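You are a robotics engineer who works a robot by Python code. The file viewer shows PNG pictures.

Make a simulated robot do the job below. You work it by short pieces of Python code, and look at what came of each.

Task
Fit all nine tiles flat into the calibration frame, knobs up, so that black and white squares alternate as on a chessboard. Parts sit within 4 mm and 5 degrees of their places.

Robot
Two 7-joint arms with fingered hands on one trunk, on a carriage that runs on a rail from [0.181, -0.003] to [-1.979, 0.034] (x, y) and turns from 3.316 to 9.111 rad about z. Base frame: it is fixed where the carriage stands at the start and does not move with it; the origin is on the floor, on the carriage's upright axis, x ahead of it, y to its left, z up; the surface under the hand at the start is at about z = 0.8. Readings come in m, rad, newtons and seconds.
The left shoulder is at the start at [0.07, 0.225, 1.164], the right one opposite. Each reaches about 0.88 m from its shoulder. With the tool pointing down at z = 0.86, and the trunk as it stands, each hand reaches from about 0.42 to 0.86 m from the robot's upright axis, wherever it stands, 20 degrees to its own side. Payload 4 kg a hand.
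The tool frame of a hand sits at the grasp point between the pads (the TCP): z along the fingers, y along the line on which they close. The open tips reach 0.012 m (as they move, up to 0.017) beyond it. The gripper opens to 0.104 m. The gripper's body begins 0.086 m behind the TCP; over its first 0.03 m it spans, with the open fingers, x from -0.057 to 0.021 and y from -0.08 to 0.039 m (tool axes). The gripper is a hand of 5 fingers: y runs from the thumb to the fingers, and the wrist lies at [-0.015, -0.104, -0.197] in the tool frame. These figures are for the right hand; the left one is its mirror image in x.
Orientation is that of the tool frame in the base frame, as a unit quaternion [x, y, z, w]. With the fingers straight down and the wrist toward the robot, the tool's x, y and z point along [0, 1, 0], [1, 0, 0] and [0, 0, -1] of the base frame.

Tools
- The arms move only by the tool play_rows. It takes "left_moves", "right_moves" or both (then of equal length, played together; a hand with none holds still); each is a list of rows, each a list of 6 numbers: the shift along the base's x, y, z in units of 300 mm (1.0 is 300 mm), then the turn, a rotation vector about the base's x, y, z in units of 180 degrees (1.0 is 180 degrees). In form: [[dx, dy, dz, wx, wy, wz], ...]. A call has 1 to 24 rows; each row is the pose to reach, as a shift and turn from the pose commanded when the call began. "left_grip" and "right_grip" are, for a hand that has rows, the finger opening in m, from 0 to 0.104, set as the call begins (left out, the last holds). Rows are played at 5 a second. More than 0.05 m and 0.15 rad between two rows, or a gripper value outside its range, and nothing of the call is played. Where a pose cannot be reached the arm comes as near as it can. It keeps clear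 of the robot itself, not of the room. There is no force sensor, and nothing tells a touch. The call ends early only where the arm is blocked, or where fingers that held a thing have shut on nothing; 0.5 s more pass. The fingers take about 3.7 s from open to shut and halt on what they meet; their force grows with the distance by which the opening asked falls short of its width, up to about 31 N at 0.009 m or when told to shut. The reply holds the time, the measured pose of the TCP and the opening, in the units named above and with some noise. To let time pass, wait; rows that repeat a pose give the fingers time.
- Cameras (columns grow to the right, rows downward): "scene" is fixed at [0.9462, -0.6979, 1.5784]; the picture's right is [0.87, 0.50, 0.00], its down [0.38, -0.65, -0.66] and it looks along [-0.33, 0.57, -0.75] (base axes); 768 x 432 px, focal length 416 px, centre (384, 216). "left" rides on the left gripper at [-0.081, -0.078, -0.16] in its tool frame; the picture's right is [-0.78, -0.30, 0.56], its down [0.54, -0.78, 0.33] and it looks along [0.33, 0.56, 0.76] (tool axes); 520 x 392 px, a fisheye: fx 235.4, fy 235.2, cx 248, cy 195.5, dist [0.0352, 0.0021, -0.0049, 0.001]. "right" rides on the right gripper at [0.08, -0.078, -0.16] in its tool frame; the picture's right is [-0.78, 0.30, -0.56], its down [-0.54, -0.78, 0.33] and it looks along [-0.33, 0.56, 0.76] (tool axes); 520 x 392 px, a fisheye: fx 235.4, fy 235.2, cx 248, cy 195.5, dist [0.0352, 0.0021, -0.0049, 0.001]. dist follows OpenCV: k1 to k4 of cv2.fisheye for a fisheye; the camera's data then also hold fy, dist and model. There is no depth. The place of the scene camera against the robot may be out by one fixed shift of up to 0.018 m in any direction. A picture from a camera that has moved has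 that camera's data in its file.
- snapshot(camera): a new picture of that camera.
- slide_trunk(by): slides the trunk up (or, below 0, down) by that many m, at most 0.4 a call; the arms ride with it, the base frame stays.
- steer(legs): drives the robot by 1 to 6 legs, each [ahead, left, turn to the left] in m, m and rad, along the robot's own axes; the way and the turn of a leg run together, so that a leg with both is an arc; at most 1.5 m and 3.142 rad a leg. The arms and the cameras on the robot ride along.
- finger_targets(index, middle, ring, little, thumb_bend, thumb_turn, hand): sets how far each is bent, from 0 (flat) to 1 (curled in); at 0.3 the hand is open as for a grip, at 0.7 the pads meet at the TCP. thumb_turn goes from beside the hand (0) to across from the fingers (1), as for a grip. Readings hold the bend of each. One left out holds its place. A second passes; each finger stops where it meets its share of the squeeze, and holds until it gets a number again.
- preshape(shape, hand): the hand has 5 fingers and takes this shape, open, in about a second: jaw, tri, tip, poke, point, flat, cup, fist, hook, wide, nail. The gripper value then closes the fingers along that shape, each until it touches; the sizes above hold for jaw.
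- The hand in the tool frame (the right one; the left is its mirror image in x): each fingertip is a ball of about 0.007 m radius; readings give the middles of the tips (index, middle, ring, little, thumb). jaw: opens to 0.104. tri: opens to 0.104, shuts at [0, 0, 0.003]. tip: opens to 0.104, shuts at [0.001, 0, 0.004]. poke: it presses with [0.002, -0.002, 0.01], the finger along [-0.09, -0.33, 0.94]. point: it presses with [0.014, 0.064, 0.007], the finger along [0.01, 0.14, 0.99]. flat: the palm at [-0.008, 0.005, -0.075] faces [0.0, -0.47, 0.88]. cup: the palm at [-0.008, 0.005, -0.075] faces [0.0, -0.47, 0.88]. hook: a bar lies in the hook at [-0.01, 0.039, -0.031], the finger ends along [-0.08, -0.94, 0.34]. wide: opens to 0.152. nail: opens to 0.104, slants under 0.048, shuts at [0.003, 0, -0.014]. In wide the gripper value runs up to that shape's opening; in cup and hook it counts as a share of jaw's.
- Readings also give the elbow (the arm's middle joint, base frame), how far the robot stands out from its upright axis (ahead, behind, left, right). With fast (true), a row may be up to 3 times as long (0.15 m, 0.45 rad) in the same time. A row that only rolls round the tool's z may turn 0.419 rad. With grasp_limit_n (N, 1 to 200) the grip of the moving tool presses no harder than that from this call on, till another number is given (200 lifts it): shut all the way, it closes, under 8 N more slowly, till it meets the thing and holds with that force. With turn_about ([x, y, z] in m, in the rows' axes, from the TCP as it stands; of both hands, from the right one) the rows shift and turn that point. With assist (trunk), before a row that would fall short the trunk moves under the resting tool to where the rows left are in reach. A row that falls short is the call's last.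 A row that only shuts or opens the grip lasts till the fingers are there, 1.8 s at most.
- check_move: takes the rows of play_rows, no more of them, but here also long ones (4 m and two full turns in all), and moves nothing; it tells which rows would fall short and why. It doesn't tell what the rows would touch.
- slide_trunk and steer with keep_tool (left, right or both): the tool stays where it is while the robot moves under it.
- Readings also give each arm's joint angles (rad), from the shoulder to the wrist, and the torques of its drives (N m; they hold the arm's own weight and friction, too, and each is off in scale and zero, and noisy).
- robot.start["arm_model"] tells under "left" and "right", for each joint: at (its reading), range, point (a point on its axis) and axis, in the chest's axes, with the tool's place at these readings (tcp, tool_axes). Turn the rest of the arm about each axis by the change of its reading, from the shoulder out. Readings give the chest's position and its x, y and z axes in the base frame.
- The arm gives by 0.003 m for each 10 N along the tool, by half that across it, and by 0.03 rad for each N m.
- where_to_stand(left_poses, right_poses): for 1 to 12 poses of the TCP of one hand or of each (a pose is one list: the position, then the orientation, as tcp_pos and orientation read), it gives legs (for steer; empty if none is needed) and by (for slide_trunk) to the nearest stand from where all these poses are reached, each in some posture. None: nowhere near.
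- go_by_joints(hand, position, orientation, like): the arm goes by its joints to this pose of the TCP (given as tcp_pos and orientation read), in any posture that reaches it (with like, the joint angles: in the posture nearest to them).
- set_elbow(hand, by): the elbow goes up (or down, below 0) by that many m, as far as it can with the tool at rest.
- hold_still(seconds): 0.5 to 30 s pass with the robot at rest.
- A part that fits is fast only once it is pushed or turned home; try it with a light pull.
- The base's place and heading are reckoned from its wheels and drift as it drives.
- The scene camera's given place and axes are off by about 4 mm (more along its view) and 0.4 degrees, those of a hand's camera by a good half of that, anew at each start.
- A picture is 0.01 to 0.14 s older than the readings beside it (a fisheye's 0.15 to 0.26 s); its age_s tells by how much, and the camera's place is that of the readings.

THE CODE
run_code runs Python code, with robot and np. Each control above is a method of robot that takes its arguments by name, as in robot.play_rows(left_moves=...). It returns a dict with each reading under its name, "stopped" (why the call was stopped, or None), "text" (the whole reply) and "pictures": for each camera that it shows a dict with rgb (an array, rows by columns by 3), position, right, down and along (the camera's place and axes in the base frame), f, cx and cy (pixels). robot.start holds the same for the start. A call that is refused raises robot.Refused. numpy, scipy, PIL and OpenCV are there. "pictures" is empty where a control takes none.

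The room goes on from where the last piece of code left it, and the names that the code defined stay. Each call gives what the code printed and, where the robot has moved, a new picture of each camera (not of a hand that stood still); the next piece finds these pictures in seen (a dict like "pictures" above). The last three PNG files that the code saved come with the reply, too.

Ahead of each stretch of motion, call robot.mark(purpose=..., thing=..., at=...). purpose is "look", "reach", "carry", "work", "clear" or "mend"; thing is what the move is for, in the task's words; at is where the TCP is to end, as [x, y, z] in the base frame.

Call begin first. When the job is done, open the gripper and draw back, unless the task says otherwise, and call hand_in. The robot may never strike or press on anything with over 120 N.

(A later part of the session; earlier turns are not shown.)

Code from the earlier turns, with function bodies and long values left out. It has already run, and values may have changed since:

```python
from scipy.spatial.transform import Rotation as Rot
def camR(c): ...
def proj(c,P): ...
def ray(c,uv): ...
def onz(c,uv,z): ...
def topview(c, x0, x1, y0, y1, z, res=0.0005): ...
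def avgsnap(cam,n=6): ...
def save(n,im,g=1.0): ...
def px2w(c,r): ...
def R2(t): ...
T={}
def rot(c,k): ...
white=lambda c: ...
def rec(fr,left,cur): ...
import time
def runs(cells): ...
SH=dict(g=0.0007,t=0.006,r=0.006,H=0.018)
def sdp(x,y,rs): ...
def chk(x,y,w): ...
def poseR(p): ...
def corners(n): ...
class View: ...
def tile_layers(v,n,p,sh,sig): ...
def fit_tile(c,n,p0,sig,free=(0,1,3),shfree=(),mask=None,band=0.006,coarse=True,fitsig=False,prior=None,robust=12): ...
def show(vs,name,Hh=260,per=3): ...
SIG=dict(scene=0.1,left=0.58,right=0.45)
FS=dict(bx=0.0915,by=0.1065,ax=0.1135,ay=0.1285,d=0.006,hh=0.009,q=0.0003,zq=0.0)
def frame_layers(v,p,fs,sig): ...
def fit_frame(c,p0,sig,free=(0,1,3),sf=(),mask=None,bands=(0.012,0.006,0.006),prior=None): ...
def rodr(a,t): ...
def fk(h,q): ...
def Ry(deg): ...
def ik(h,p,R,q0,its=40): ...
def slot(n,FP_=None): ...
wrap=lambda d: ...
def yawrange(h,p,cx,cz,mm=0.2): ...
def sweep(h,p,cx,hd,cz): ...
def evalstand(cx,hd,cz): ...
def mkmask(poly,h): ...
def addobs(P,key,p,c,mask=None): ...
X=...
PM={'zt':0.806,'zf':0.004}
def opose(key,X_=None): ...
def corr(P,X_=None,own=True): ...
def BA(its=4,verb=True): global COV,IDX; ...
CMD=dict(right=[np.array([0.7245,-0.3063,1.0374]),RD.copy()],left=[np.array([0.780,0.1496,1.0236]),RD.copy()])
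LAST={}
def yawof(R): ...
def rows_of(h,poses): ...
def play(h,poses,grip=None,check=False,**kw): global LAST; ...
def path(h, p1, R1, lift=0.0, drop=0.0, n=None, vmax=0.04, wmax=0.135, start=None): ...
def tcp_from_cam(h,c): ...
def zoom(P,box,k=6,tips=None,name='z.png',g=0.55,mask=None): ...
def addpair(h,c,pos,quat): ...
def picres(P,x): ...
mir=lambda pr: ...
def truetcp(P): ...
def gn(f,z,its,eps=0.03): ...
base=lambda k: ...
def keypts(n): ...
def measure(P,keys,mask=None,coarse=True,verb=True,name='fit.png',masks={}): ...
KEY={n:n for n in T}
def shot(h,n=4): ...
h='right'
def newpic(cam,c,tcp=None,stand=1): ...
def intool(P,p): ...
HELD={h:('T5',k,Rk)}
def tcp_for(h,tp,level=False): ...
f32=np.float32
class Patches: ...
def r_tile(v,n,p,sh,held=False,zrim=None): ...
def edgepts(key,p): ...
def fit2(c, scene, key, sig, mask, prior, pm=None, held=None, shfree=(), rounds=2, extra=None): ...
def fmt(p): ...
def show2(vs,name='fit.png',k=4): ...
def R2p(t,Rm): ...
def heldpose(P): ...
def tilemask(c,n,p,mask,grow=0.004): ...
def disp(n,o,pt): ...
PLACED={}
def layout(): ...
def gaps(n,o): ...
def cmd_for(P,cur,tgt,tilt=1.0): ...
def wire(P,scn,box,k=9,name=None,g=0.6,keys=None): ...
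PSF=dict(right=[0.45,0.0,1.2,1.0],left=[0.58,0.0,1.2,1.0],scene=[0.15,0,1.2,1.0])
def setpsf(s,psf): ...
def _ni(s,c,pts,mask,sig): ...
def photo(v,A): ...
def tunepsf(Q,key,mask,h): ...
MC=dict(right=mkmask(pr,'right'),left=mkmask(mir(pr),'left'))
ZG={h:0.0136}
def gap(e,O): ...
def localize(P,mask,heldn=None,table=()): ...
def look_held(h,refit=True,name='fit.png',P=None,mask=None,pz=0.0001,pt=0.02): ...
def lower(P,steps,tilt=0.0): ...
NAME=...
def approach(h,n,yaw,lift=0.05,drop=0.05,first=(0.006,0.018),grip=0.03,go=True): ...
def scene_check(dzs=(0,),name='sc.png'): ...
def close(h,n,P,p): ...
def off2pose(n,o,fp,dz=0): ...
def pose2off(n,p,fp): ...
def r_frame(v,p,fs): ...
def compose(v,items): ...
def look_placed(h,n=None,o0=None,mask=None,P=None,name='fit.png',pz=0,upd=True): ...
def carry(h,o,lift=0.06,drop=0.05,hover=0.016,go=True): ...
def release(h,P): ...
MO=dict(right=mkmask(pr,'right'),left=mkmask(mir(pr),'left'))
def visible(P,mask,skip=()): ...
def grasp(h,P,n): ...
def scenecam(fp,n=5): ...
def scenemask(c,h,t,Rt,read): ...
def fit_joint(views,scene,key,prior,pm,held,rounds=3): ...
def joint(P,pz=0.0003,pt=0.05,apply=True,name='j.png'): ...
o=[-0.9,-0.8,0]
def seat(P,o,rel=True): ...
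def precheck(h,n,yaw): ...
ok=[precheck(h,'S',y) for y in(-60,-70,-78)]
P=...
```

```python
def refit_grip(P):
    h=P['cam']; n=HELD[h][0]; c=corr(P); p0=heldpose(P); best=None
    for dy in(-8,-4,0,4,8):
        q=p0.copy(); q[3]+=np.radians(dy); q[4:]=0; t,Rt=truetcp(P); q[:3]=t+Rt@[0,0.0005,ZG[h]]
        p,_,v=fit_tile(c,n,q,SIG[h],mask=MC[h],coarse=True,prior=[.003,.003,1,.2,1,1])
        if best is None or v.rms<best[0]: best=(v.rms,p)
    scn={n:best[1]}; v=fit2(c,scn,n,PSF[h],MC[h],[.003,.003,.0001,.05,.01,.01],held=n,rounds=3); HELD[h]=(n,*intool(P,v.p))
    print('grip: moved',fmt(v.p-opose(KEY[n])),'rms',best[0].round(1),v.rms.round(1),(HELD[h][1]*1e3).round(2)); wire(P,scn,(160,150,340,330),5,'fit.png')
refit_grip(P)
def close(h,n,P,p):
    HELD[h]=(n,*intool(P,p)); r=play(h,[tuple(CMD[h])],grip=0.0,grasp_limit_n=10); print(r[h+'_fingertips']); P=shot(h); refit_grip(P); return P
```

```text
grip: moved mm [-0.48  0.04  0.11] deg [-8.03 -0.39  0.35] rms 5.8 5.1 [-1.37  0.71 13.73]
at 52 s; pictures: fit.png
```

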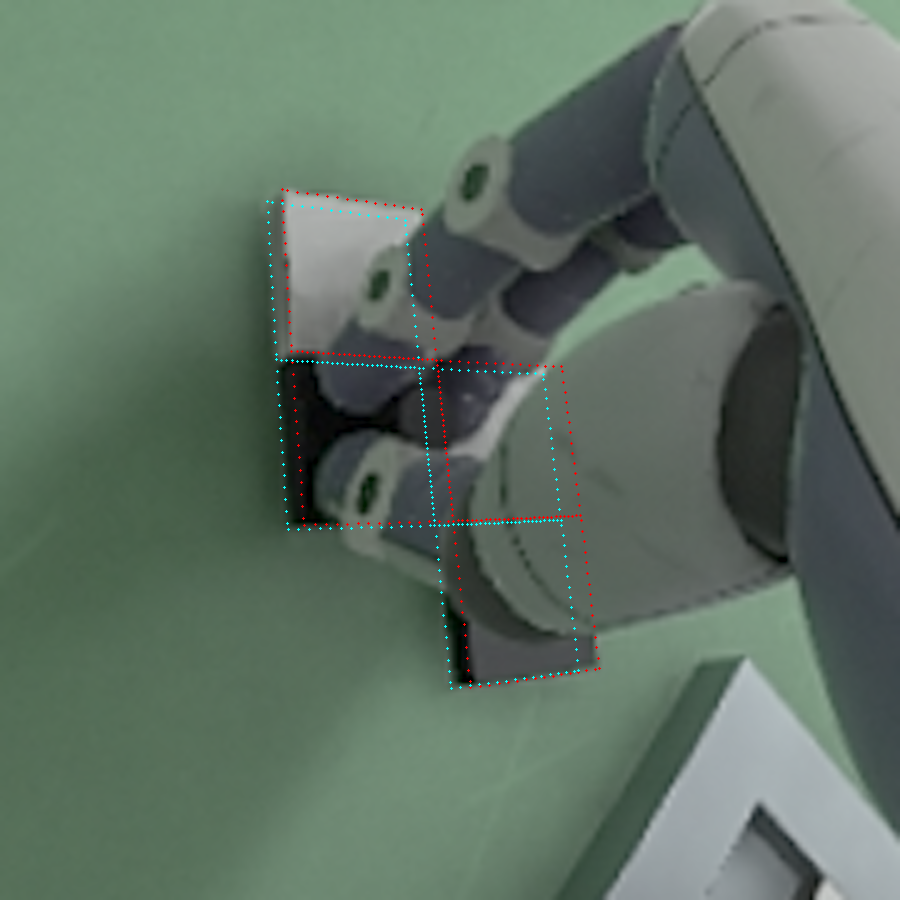

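```python
def clearance(h,ps):
    n,k,Rk=HELD[h]; kn=[off2pose(m,o,opose('frame'))[:3] for m,o in PLACED.items()]+[opose(KEY[m])[:3] for m in T if m not in PLACED and m!=n]; kn=np.array(kn)+[0,0,0.016]; best=9; pp=[tuple(CMD[h])]+list(ps)
    for (a,Ra),(b,Rb) in zip(pp[:-1],pp[1:]):
        for s in(0.33,0.66,1):
            t=a+(b-a)*s; Rt=Rot.from_rotvec(s*Rot.from_matrix(Rb@Ra.T).as_rotvec()).as_matrix()@Ra; q=(kn-(t+Rt@k))@(Rt@Rk)
            best=min(best,np.maximum(sdp(q[:,0],q[:,1],T[n]['runs'])-0.006,-0.0062-q[:,2]).min())
    return best
def carry(h,o,lift=0.07,drop=0.06,hover=0.016,go=True):
    n=HELD[h][0]; pt,Rt=tcp_for(h,off2pose(n,o,opose('frame'))); up=[(CMD[h][0]+[0,0,0.006],CMD[h][1])]
    ps=up+path(h,pt+[0,0,hover+0.004],Rt,lift=lift,drop=drop,start=up[-1],vmax=0.03,wmax=0.147)+[(pt+[0,0,hover+0.0015],Rt),(pt+[0,0,hover],Rt)]
    if len(ps)>24: ps=ps[:23]+ps[-1:]
    r=robot.check_move(**{h+'_moves':rows_of(h,ps)}); cl=clearance(h,ps); print(len(ps),'yaw',yawof(Rt).round(1),r['text'].split('\n')[0],'clear',round(cl,4))
    if not r['text'].startswith('every row') or cl<0.005: print(r['text']); return
    if not go: return ps
    robot.mark(purpose="carry",thing=NAME[n],at=pt.tolist()); r=play(h,ps); print(r[h+'_fingertips'],r[h+'_joint angles'])
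    P=look_held(h,pt=0.02); joint(P); return P
P=carry(h,[0.8,-0.8,0])
```

```text
22 yaw 61.4 every row is in reach clear 0.0337
right t 56.2 stopped None tcp [0.6144, -0.0308, 0.8405] yaw 61.4 err mm [ 0.2 -0.3 -1.6] mrad [ 0.  0. -1.] w 0.0027
[[0.0094, 0.0057, 0.0037], [-0.0087, 0.0104, 0.0052], [-0.0257, -0.005, -0.064], [-0.0373, -0.0059, -0.0701], [-0.0003, -0.0106, 0.0032]] [1.676, 0.625, -2.114, 2.094, -2.22, 0.559, -2.396]
right cam-tcp [ 0.6148 -0.0291  0.841 ] err mm [ 0.6  1.4 -1.2] mrad [1.7 1.5 1.7]
 in-hand change mm [-0.22 -0.11 -0.05] deg [3.08 1.22 0.76] rms 4.9
 frame mm [0.1  0.12 0.  ] deg [0.02 0.   0.  ] rms 9.9
  placed T5 [-1.52  2.21  0.21] was [-1.05  1.2   0.14] n 59 rms 13.3
  placed I [1.22 0.33 0.2 ] was [-1.2  -0.69  0.13] n 33 rms 9.9
  placed U [-0.22  0.26 -0.17] was [ 1.37 -0.45 -0.24] n 8 rms 3.9
 true-cmd mm [ 0.21  1.89 -1.35] knob in tool [-1.23  0.51 13.78] torq [11.06, -0.08, 6.92, 1.02, -0.26, -0.67, -0.01]
S [dx dy yaw dz tx ty] [ 0.6   0.94  3.31 14.62  1.14  0.21] gaps {'+ywall': -0.14, '-xwall': -0.34}
JOINT S [-0.47  0.68  3.37 14.61  1.9   1.91] [(22, 6.3), (10, 11.1)] knob [-0.39 -0.21 13.79] {'+ywall': 0.11, '-xwall': -1.45}
at 56 s; pictures: scene, right, fit.png, j.png
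```

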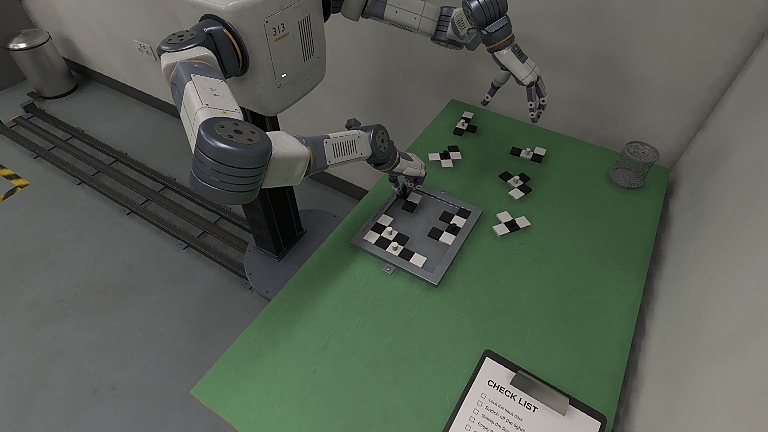

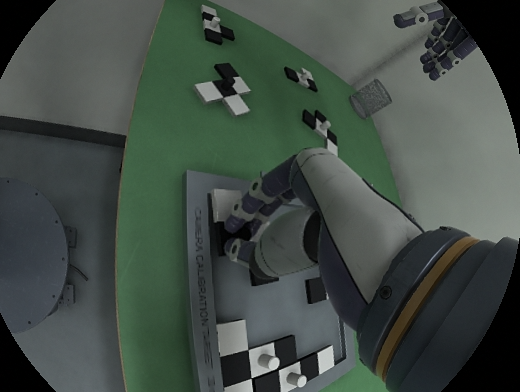

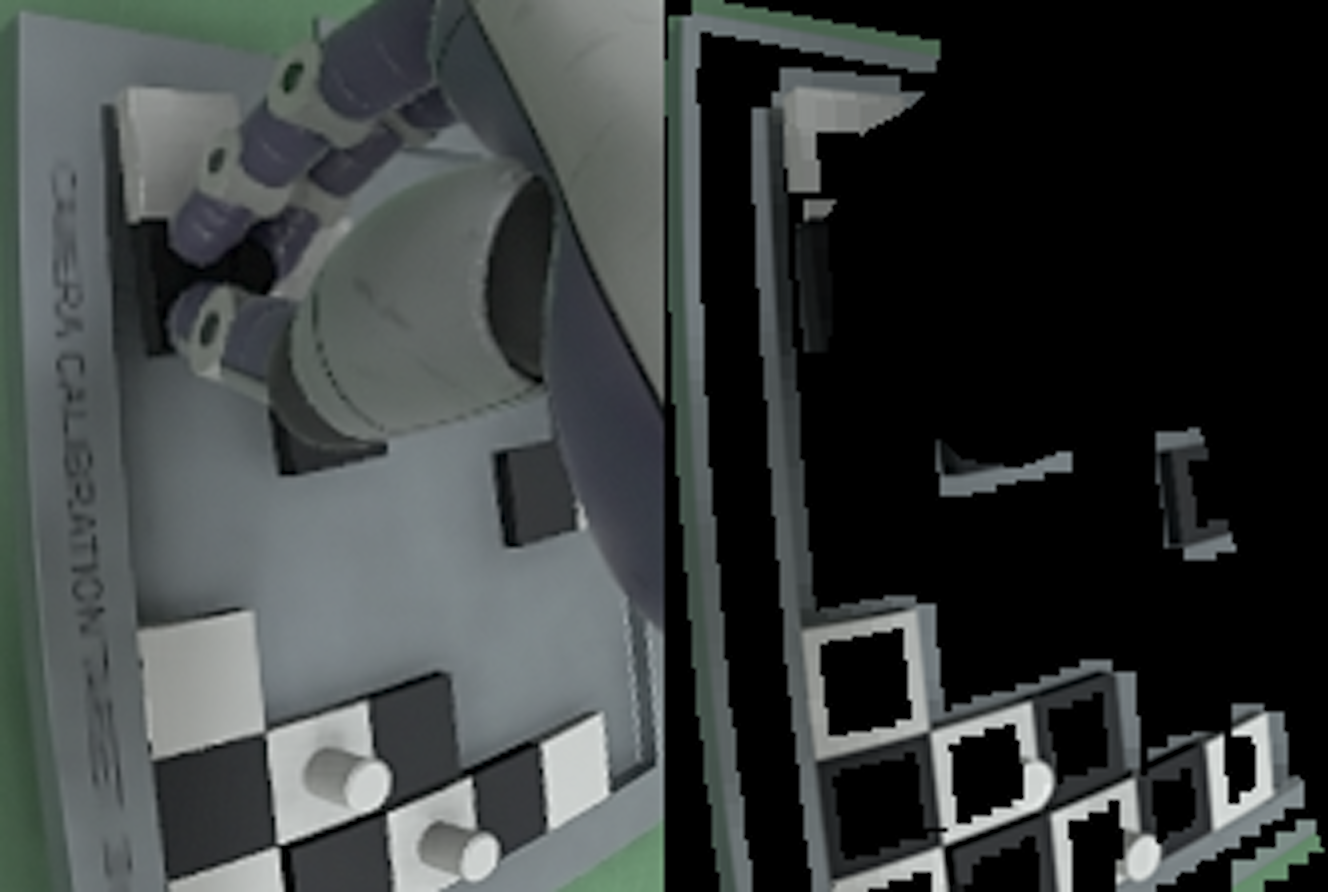

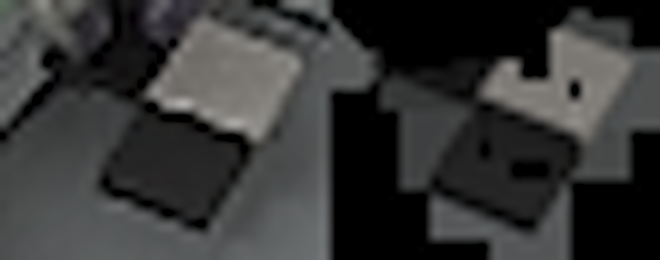

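```python
class Sub:
    loc=Patches.loc
    def __init__(s,o,d,w): s.o=o; s.d=d; s.w=w
_rt=r_tile if '_rt' not in globals() else _rt
def r_tile(v,n,p,sh,held=False,zrim=None):
    m=v.d.shape[1]//2; x,y,ax,ay=Sub(v.o,v.d[:,m,m],0).loc(p); sel=(sdp(x,y,T[n]['runs'])<0.008+v.w[:,0,0]*16)|(np.hypot(x+ax*0.016,y+ay*0.016)<0.02)
    if not sel.any(): return []
    mg={}
    for lv,cl,a in _rt(Sub(v.o,v.d[sel],v.w[sel]),n,p,sh,held,zrim): mg[lv,cl]=mg.get((lv,cl),0)+a
    out=[]
    for (lv,cl),a in mg.items(): A=np.zeros(v.d.shape[:3],f32); A[sel]=a; out.append((lv,cl,A))
    return out
def fit_cam(P,scn,mask,keys,rounds=2):
    h=P['cam']; sc=np.array([1e-3]*3+[.004]*3); pr=np.array([.0015]*3+[.002,.002,.003])
    for it in range(rounds):
        c=corr(P); v=Patches(c,np.vstack([edgepts(k,scn[k]) for k in keys]),mask,PSF[h]); d0=v.d.copy(); R0=camR(c).T; e0=X[P['id']].copy()
        def f(z):
            e=e0+z*sc; c2=corr(P,{**X,P['id']:e}); v.o=c2['position']; v.d=d0@(R0@camR(c2)).astype(f32); mg={}
            for k,q in scn.items():
                for lv,cl,a in(r_frame(v,q,FS) if k=='frame' else r_tile(v,base(k),q,SH)): mg[lv,cl]=mg[lv,cl]+a if (lv,cl) in mg else a
            return np.r_[photo(v,compose(v,[(l,cl,a) for (l,cl),a in mg.items()]))/40,e/pr]
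        if it: f(np.zeros(6)); v.wt=v.m/np.sqrt(1+(v.r**2).mean(-1)/9**2)
        z,r,J=gn(f,np.zeros(6),5 if it==0 else 3,eps=0.02); f(z); X[P['id']]=e0+z*sc
    v.rms=np.sqrt(((v.r**2).mean(-1)*v.m).sum()/v.m.sum()); return v
def localize(P,mask,heldn=None):
    h=P['cam']; c=corr(P); hm=tilemask(c,heldn,heldpose(P),mask) if heldn else mask; fm=hm
    for m_,o in PLACED.items(): fm=tilemask(c,m_,off2pose(m_,o,opose('frame')),fm,0.005)
    ex=visible(P,hm,[heldn]); P['obs'].clear(); measure(P,['frame']+ex,fm,name=None,verb=False); BA(2,False); P['obs'].clear()
    scn={'frame':opose('frame')}
    for m_,o in PLACED.items(): scn[m_]=off2pose(m_,o,scn['frame'])
    s2={**scn,**{k:opose(k) for k in ex}}; e0=X[P['id']].copy(); v=fit_cam(P,s2,hm,list(s2)); print(' cam fit',ex,(e0*1e3).round(1),'->',(X[P['id']]*1e3).round(1),'rms %.1f'%v.rms)
    PM[P['id']]=X[P['id']].copy()
    if heldn: scn[heldn]=heldpose(P)
    return corr(P),scn
_loc=localize
def localize(P,mask,heldn=None):
    PM.pop(P['id'],None); return _loc(P,mask,heldn)
t0=time.time(); ZG[h]=0.0138; P=look_held(h,P=P); joint(P); print(time.time()-t0)
scene_check()
```

```text
cam fit ['L', 'F2', 'Y'] [-0.2  0.6 -0.   1.5 -2.1 -1. ] -> [-0.2 -0.8  0.5  4.   5.2 -0. ] rms 13.1
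 in-hand change mm [0.66 0.14 0.04] deg [ 0.34 -0.96 -0.97] rms 4.6
 frame mm [ 0.29 -0.16  0.  ] deg [-0.21  0.    0.  ] rms 7.3
  placed T5 [-1.67  1.13  0.25] was [-1.05  1.2   0.14] n 58 rms 10.1
  placed I [ 0.61 -0.47  0.4 ] was [-1.2  -0.69  0.13] n 34 rms 11.4
  placed U [-0.74 -0.49 -0.04] was [ 1.37 -0.45 -0.24] n 8 rms 3.9
 true-cmd mm [ 0.42  0.65 -0.66] knob in tool [-0.9   0.23 13.74] torq [11.06, -0.08, 6.92, 1.02, -0.26, -0.67, -0.01]
S [dx dy yaw dz tx ty] [-0.08 -0.33  3.78 15.33  1.25  1.23] gaps {'+ywall': 1.01, '-xwall': -1.38}
JOINT S [-0.16 -0.39  3.78 15.47  1.14  1.87] [(21, 4.7), (10, 11.4)] knob [-0.86  0.14 13.6 ] {'+ywall': 1.06, '-xwall': -1.46}
12.084590911865234
scene frame mm [-0.02  0.    0.  ] deg [-0.06  0.    0.  ] 15.1
   T5 [-0.85  1.23 -0.14  0.  ] was [-1.05  1.2   0.14] 21.1
   I [ 2.37 -0.49 -0.21  0.  ] was [-1.2  -0.69  0.13] 15.3
   U [ 0.91 -0.22 -0.01  0.  ] was [ 1.37 -0.45 -0.24] 11.1
at 56 s; pictures: fit.png, j.png, sc.png
```

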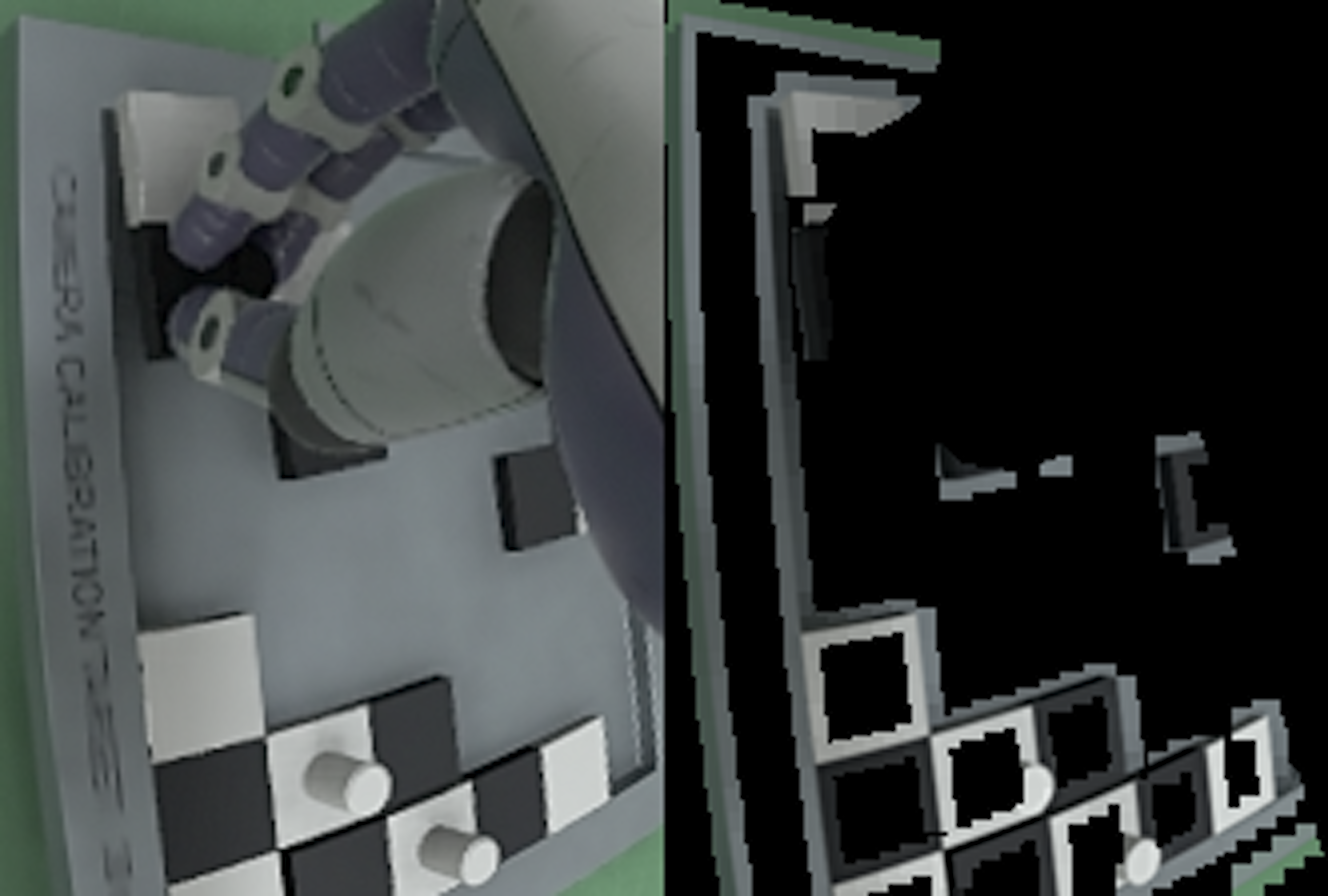

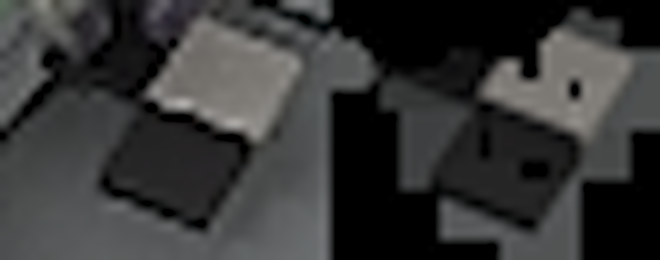

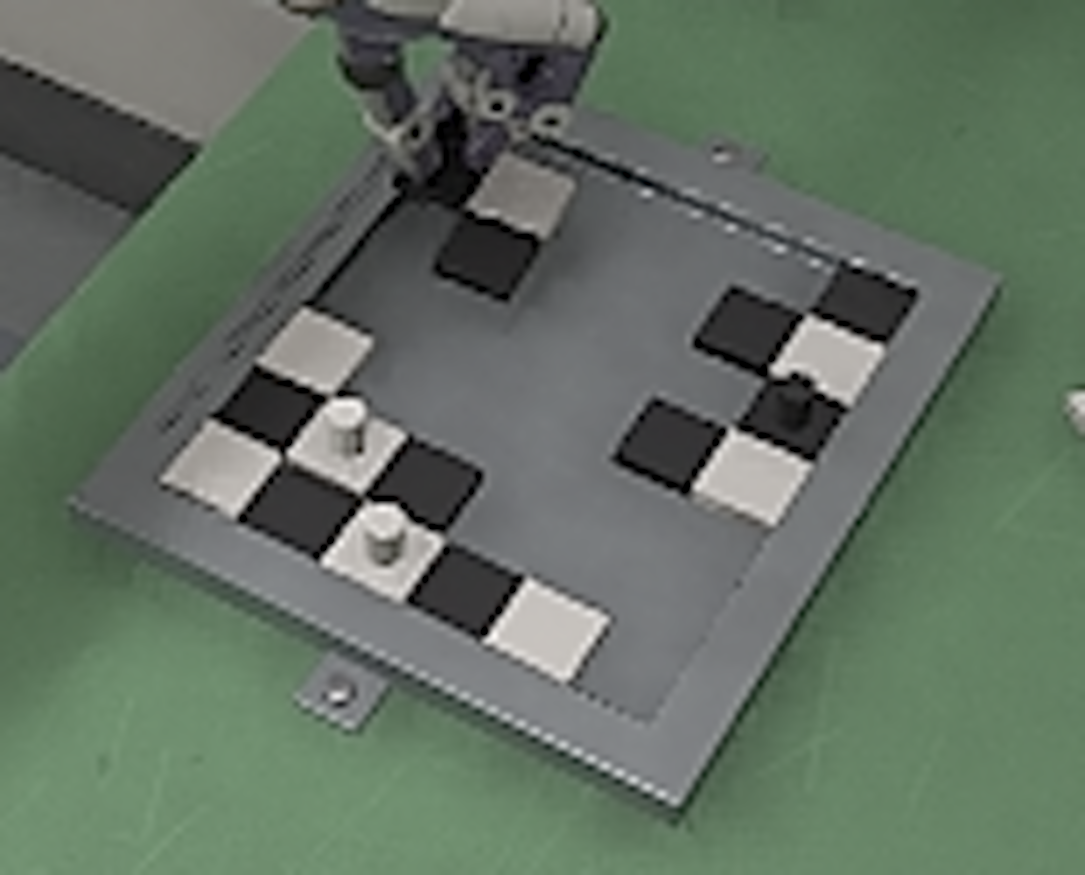

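```python
PLACED['I']=np.array([2.2,-0.55,0.0]); PLACED['U']=np.array([1.05,-0.35,-0.1]); ZG[h]=0.0138
P=look_held(h,P=P,name=None); joint(P,name=None)
wire(P,P['scn'],(175,160,370,392),5,'a.png');
```

```text
cam fit ['L', 'F2', 'Y'] [-0.2  0.4  0.2  1.6 -1.3 -0.7] -> [-0.3 -0.3  0.8  1.  -1.5  1. ] rms 7.8
 in-hand change mm [ 0.06  0.1  -0.14] deg [-0.13 -0.16 -0.74] rms 4.6
 frame mm [0.42 0.26 0.  ] deg [-0.12  0.    0.  ] rms 5.5
  placed T5 [-1.33  0.88  0.13] was [-1.05  1.2   0.14] n 59 rms 8.8
  placed I [ 1.72 -1.05  0.18] was [ 2.2  -0.55  0.  ] n 33 rms 9.9
  placed U [ 0.31 -0.6   0.13] was [ 1.05 -0.35 -0.1 ] n 8 rms 3.7
 true-cmd mm [ 0.26  1.17 -0.4 ] knob in tool [-0.87  0.26 13.75] torq [11.06, -0.08, 6.92, 1.02, -0.26, -0.67, -0.01]
S [dx dy yaw dz tx ty] [-0.19 -0.16  3.63 15.58  0.83  0.73] gaps {'+ywall': 0.88, '-xwall': -1.37}
JOINT S [-0.26 -0.35  3.82 15.61  1.15  2.1 ] [(21, 4.9), (10, 11.5)] knob [-0.9   0.06 13.72] {'+ywall': 1.02, '-xwall': -1.58}
at 56 s; pictures: a.png
```

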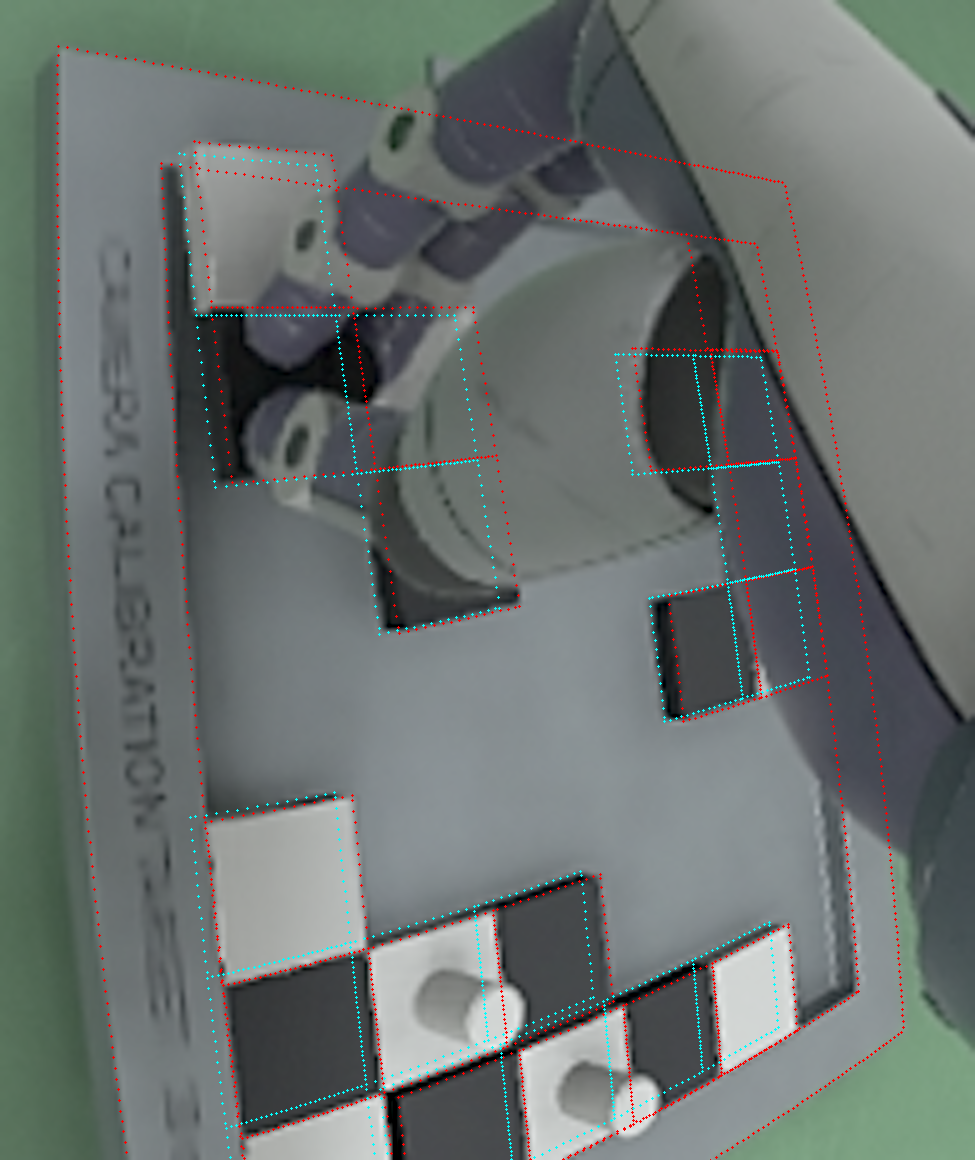

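```python
def look_held(h,refit=True,name='fit.png',P=None,mask=None,pz=0.0001,pt=0.02):
    P=P or shot(h); n,k,Rk=HELD[h]; mask=MC[h] if mask is None else mask
    c,scn=localize(P,mask,n); p0=dict(scn); vs=[]; pm=scn[n].copy(); pm[2]+=k[2]-ZG[h]
    v=fit2(c,scn,n,PSF[h],mask,[.003,.003,pz,.05,pt,pt],pm=pm,held=n,rounds=3); vs.append(v); print(' in-hand change',fmt(v.p-p0[n]),'rms %.1f'%v.rms); P['seen']={}
    if refit:
        v=fit2(c,dict(scn),'frame',PSF[h],mask,[.003,.003,0,.02,0,0],held=n); vs.append(v); print(' frame',fmt(v.p-p0['frame']),'rms %.1f'%v.rms)
        for m_ in PLACED:
            v=fit2(c,scn,m_,PSF[h],mask,[.001,.001,0,.02,0,0],held=n)
            if v: vs.append(v); P['seen'][m_]=pose2off(m_,v.p,scn['frame'])[:3]; print('  placed',m_,P['seen'][m_].round(2),'was',PLACED[m_].round(2),'n',v.n,'rms %.1f'%v.rms)
    HELD[h]=(n,*intool(P,scn[n])); o=pose2off(n,scn[n],scn['frame']); P['scn']=scn; P['o']=o
    print(' true-cmd mm',((truetcp(P)[0]-P['cmd'][0])*1e3).round(2),'knob in tool',(HELD[h][1]*1e3).round(2),'torq',P['read'][h+'_joint torques'])
    print(n,'[dx dy yaw dz tx ty]',o.round(2),'gaps',gaps(n,o[:3]))
    if name: show2(vs,name)
    return P
def look_placed(h,n=None,o0=None,mask=None,P=None,name='fit.png'):
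    P=P or shot(h); mask=MO[h] if mask is None else mask
    c,scn=localize(P,tilemask(corr(P),n,off2pose(n,o0,opose('frame')),mask) if n else mask); vs=[]
    if n:
        PLACED[n]=np.array(o0[:3]); scn[n]=off2pose(n,o0,scn['frame']); s2=dict(scn); v=fit2(c,s2,n,PSF[h],mask,[.003,.003,.003,.05,.05,.05],rounds=2); print('  free fit',n,pose2off(n,v.p,scn['frame']).round(2))
    P['seen']={}
    for m_ in list(PLACED)[::-1]:
        v=fit2(c,scn,m_,PSF[h],mask,[.002,.002,0,.02,0,0])
        if v: vs.append(v); o=pose2off(m_,v.p,scn['frame']); P['seen'][m_]=o[:3]; print('  placed',m_,o[:3].round(2),'was',PLACED[m_].round(2),'n',v.n,'rms %.1f'%v.rms)
    if n: PLACED[n]=P['seen'][n]
    P['scn']=scn
    if name: show2(vs,name)
    return P
o=[1.0,-0.4,0]; r=lower(P,[(o,13),(o,9.5),(o,6),(o,3.5)],tilt=0.5); P=look_held(h,name=None,pt=0.01); joint(P)
```

```text
move mm [  1.05   0.16 -12.13] deg [-0.7  -0.98 -3.81]
right t 57.5 stopped None tcp [0.6147, -0.0302, 0.8301] yaw 57.6 err mm [-0.6  0.2  0.1] mrad [-1. -2. -1.] w 0.0024
right cam-tcp [ 0.6164 -0.0301  0.8304] err mm [1.1 0.3 0.4] mrad [-1.7  1.  -0.2]
 cam fit ['L', 'F1', 'F2'] [-0.4  1.3 -0.9  1.  -2.8 -2.7] -> [-0.3  0.9 -0.9  2.1 -2.  -0.4] rms 7.8
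 in-hand change mm [0.24 0.03 0.04] deg [-0.19 -0.89 -0.4 ] rms 4.3
 frame mm [ 0.33 -0.2   0.  ] deg [-0.2  0.   0. ] rms 5.1
  placed T5 [-0.99  1.21  0.03] was [-1.05  1.2   0.14] n 56 rms 9.3
  placed I [ 1.9  -0.72 -0.01] was [ 2.2  -0.55  0.  ] n 31 rms 10.7
  placed U [ 0.78 -0.7  -0.4 ] was [ 1.05 -0.35 -0.1 ] n 5 rms 3.2
 true-cmd mm [ 0.8   1.21 -0.51] knob in tool [-1.09  0.22 13.68] torq [10.93, 0.08, 6.34, 1.05, -0.29, -0.44, 0.0]
S [dx dy yaw dz tx ty] [ 2.25  0.2  -0.51  3.49 -0.43  0.57] gaps {'+ywall': 1.34, '-xwall': 3.78}
JOINT S [ 2.11  0.25 -0.79  3.54 -0.82  0.91] [(22, 4.3), (9, 9.0)] knob [-0.95  0.18 13.63] {'+ywall': 1.22, '-xwall': 3.57}
at 58 s; pictures: scene, right, j.png
```

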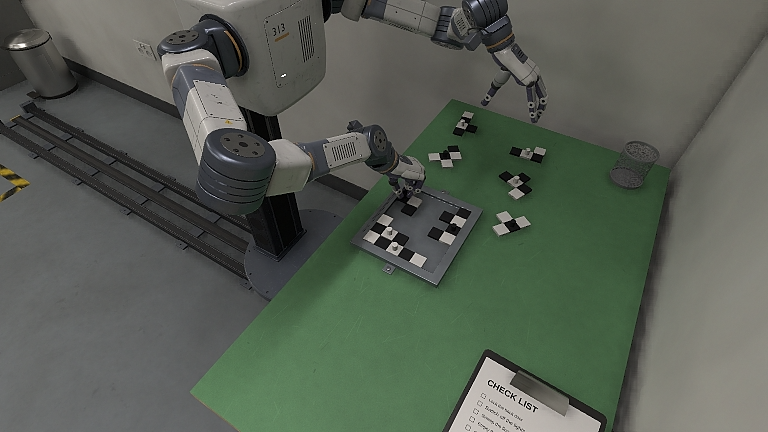

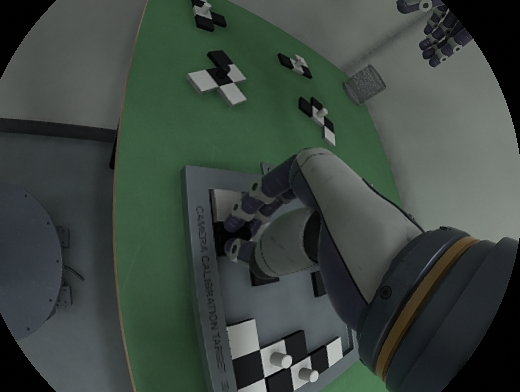

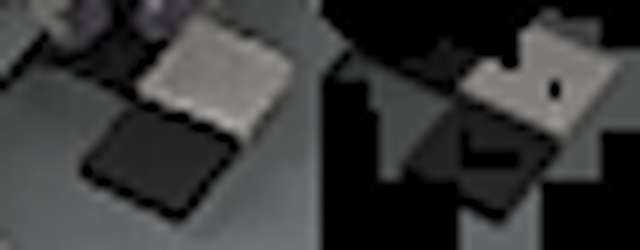

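```python
P=seat(P,[-0.3,0.3,-0.1])
```

```text
move mm [-2.41  0.08 -4.04] deg [0.01 0.01 0.69]
right t 58.4 stopped None tcp [0.6121, -0.0314, 0.8264] yaw 58.2 err mm [-0.8 -1.1  0.4] mrad [-1. -2. -2.] w 0.0024
right cam-tcp [ 0.6151 -0.0285  0.8264] err mm [2.2 1.8 0.4] mrad [-0.6 -2.2  0.2]
 cam fit ['L', 'F1', 'F2'] [-0.8  0.6  0.2  0.3 -0.5 -2.1] -> [-0.9 -0.1  0.7  0.6  0.5  0.1] rms 7.5
 in-hand change mm [ 0.25 -0.01  0.03] deg [ 0.06 -0.17 -0.24] rms 6.5
 true-cmd mm [1.29 1.78 1.06] knob in tool [-1.17  0.31 13.61] torq [10.26, 1.11, 6.23, 1.66, -0.33, -0.41, 0.01]
S [dx dy yaw dz tx ty] [ 0.47  0.67  0.02  1.1  -1.01  0.62] gaps {'+ywall': 1.0, '-xwall': 2.12}
JOINT S [-0.32  0.65 -0.52  0.8   0.15  1.16] [(22, 7.7), (8, 9.6)] knob [-0.49 -0.11 13.89] {'+ywall': 0.89, '-xwall': 1.22}
right t 60.0 stopped None tcp [0.612, -0.0314, 0.8265] yaw 58.2 err mm [-0.9 -1.1  0.5] mrad [-3.  0. -2.] w 0.026
right cam-tcp [ 0.6148 -0.0286  0.8264] err mm [2.  1.7 0.5] mrad [-0.8 -1.7 -0.2]
 cam fit ['L', 'F1', 'F2'] [-1.4  0.3 -1.4  0.4 -0.7 -2.2] -> [-1.5 -0.3 -1.1  0.9  0.5  0.1] rms 8.1
  free fit S [-1.22 -0.08  0.74  0.73  0.11  0.9 ]
  placed S [-0.75  0.12  0.44] was [-0.32  0.65 -0.52] n 19 rms 5.9
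  placed I [ 1.9  -0.72  0.02] was [ 2.2  -0.55  0.  ] n 27 rms 11.6
  placed T5 [-1.    1.21  0.03] was [-1.05  1.2   0.14] n 56 rms 9.6
at 60 s; pictures: scene, right, fit.png
```

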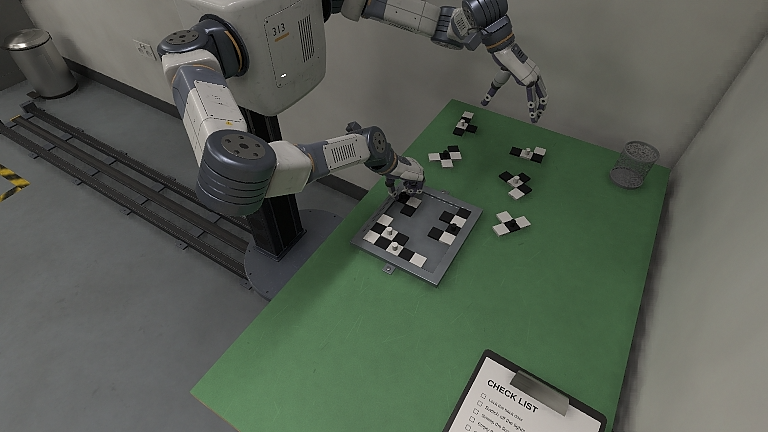

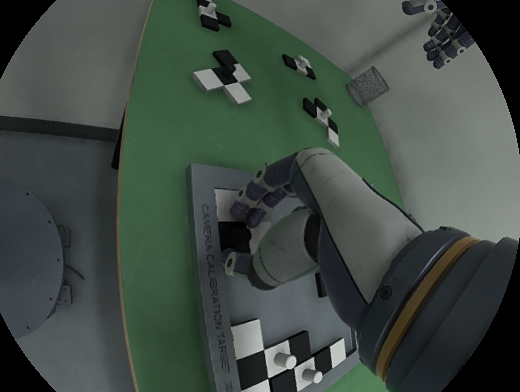

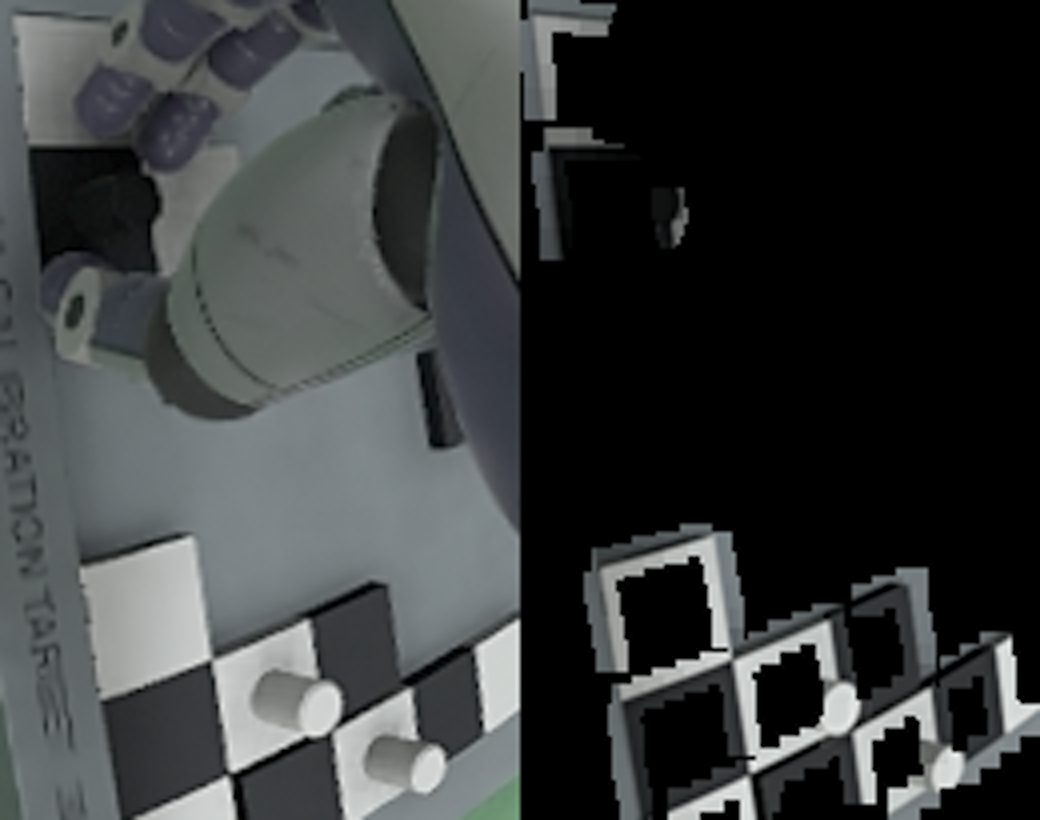

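```python
PLACED['I']=np.array([2.0,-0.7,0.0])
R=Ry(12); g=off2pose('I',PLACED['I'],opose('frame'))[:3]-R@[0,0.003,0.0145]
up=[(CMD[h][0]+[0,0,z],CMD[h][1]) for z in(0.007,0.02,0.032)]
ps=up+path(h,g+[0,0,0.026],R,lift=0.02,drop=0.025,start=up[-1],vmax=0.03)+[(g+[0,0,z],R) for z in(0.018,0.01,0.004,0)]
print(len(ps)); r=play(h,ps,check=True)
robot.mark(purpose="mend",thing="bar tile",at=g.tolist())
r=play(h,ps); print(r['right_fingertips']); P=look_placed(h); print((intool(P,P['scn']['I'])[0]*1e3).round(2),((truetcp(P)[0]-CMD[h][0])*1e3).round(2))
zoom(P,(150,160,330,330),tips=[LAST['right_fingertips'][i] for i in(0,1,4)])
```

```text
16
every row is in reach
right fingertips at the last pose, as now bent (base frame): [[0.689, -0.169, 0.823], [0.693, -0.186, 0.823], [0.67, -0.208, 0.884], [0.671, -0.22, 0.889], [0.651, -0.187, 0.824]]
right t 63.6 stopped None tcp [0.672, -0.1813, 0.8272] yaw 12.3 err mm [0.6 0.7 0.3] mrad [1. 2. 6.] w 0.026
[[0.0093, 0.0192, 0.0049], [-0.0083, 0.0205, 0.0034], [-0.0246, -0.0063, -0.056], [-0.0357, -0.0078, -0.0626], [-0.0002, -0.0211, 0.0027]]
right cam-tcp [ 0.6729 -0.182   0.8271] err mm [ 1.5 -0.1  0.2] mrad [0.7 1.3 1.9]
 cam fit ['T4'] [-1.7  0.4  1.7 -1.2 -0.7 -0.4] -> [-1.4  0.5  1.6 -1.  -0.1  0.1] rms 6.9
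  placed S [-0.67  0.07  0.47] was [-0.75  0.12  0.44] n 58 rms 7.8
  placed U [ 1.   -0.28  0.01] was [ 1.05 -0.35 -0.1 ] n 49 rms 6.4
  placed I [ 1.99 -0.92  0.06] was [ 2.  -0.7  0. ] n 20 rms 4.5
  placed T5 [-1.18  1.17  0.07] was [-1.05  1.2   0.14] n 76 rms 6.8
[-0.56  2.8  16.37] [0.02 0.38 1.85]
at 64 s; pictures: scene, right, fit.png, z.png
```

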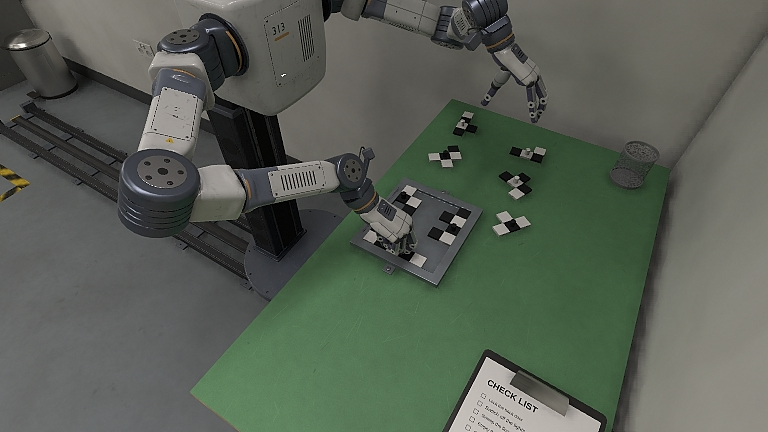

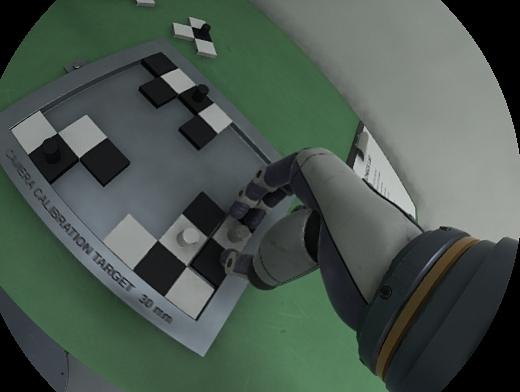

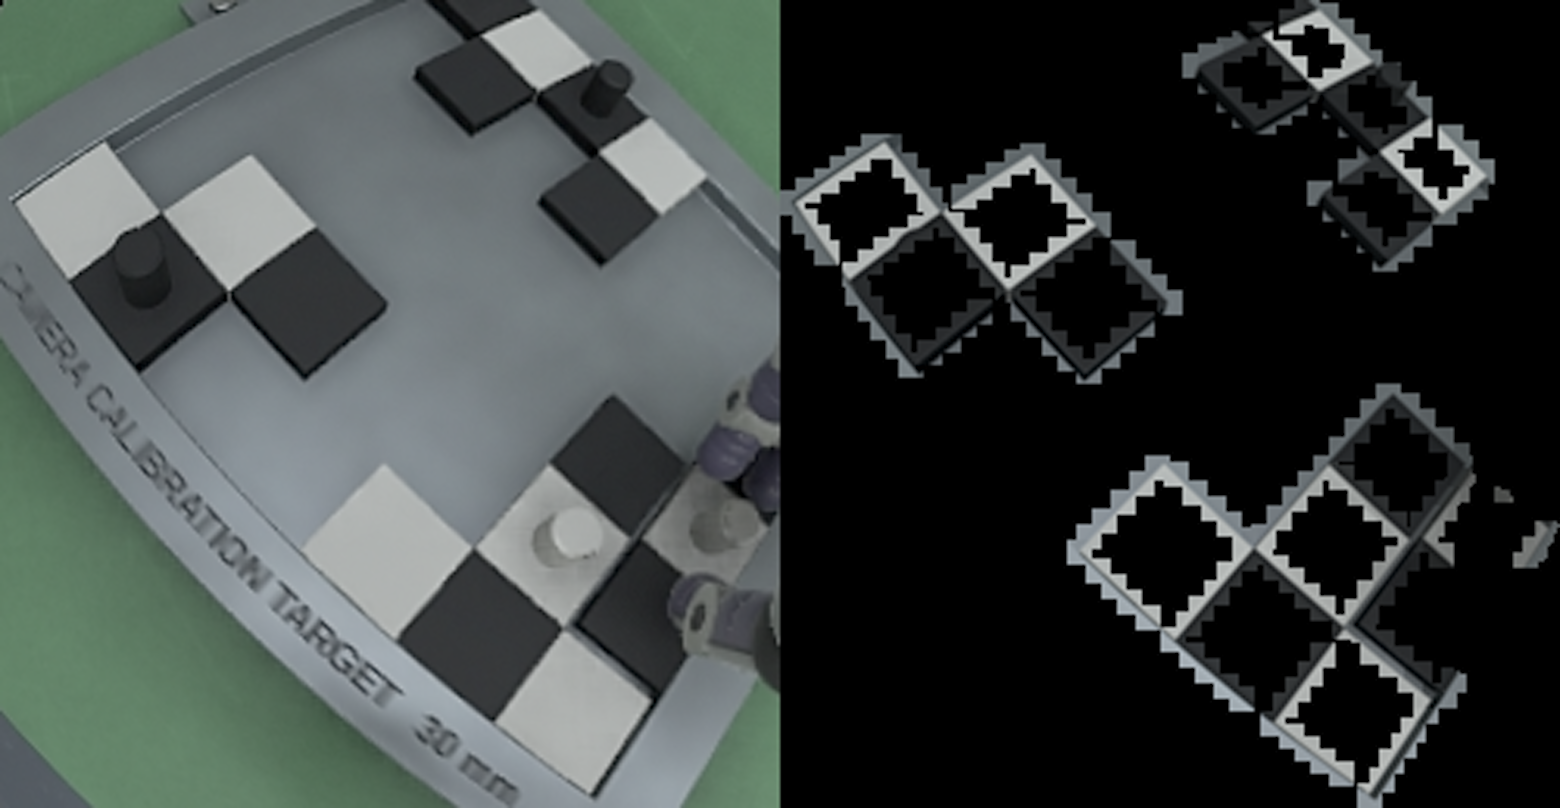

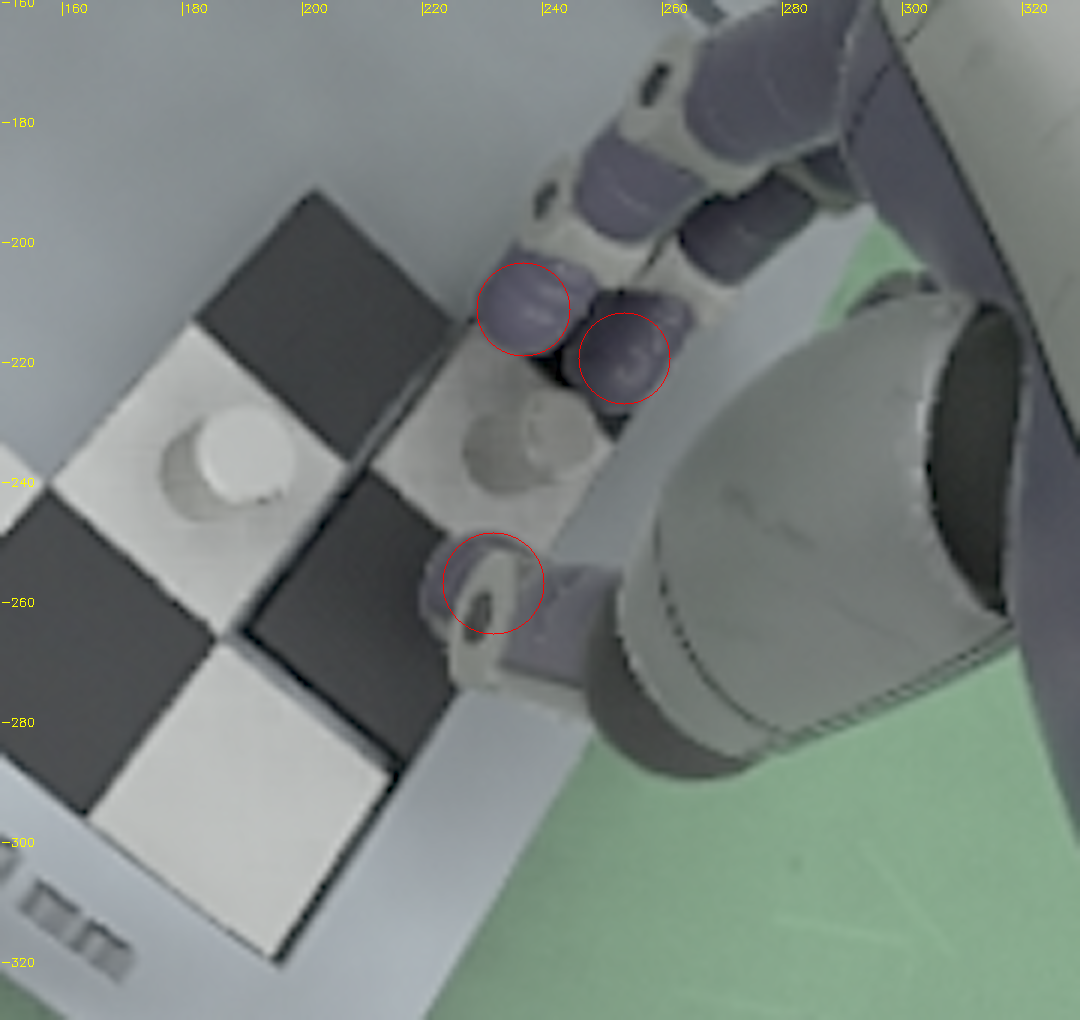

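```python
for m_ in P['seen']: PLACED[m_]=P['seen'][m_]
t,Rt=truetcp(P); d=off2pose('I',[-1.8,-1.4,0],opose('frame'))[:3]-Rt@[0.0006,0.0104,0.015]-t; print(d*1e3)
robot.mark(purpose="mend",thing="bar tile",at=(CMD[h][0]+d).tolist())
r=play(h,[(CMD[h][0]+d*s,R) for s in(0.25,0.55,0.8,0.93,1)]); print(r['right_fingertips']); P=look_placed(h,name=None); print((intool(P,P['scn']['I'])[0]*1e3).round(2),((truetcp(P)[0]-CMD[h][0])*1e3).round(2))
zoom(P,(150,160,330,330))
```

```text
[-10.99448493  -3.14521241  -1.36264557]
right t 65.0 stopped None tcp [0.6605, -0.1843, 0.8247] yaw 12.3 err mm [ 0.1  0.8 -0.8] mrad [-1. -2.  6.] w 0.027
[[0.0093, 0.0192, 0.0049], [-0.0084, 0.0213, 0.0045], [-0.0246, -0.0063, -0.056], [-0.0357, -0.0078, -0.0626], [-0.0002, -0.0211, 0.0027]]
right cam-tcp [ 0.6627 -0.1831  0.826 ] err mm [2.3 2.  0.5] mrad [0.2 1.3 3.2]
 cam fit ['T4'] [-1.3 -0.  -0.3 -0.6 -1.9 -0.5] -> [-1.3  0.  -0.4 -0.9 -2.3 -0.8] rms 7.2
  placed S [-0.71  0.09  0.41] was [-0.67  0.07  0.47] n 59 rms 8.1
  placed U [ 1.06 -0.3   0.05] was [ 1.   -0.28  0.01] n 47 rms 6.6
  placed I [-0.91 -0.92  0.12] was [ 1.99 -0.92  0.06] n 18 rms 5.2
  placed T5 [-1.25  1.17  0.08] was [-1.18  1.17  0.07] n 73 rms 6.9
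[-0.49 10.   13.2 ] [0.98 1.99 0.03]
at 65 s; pictures: scene, right, z.png
```

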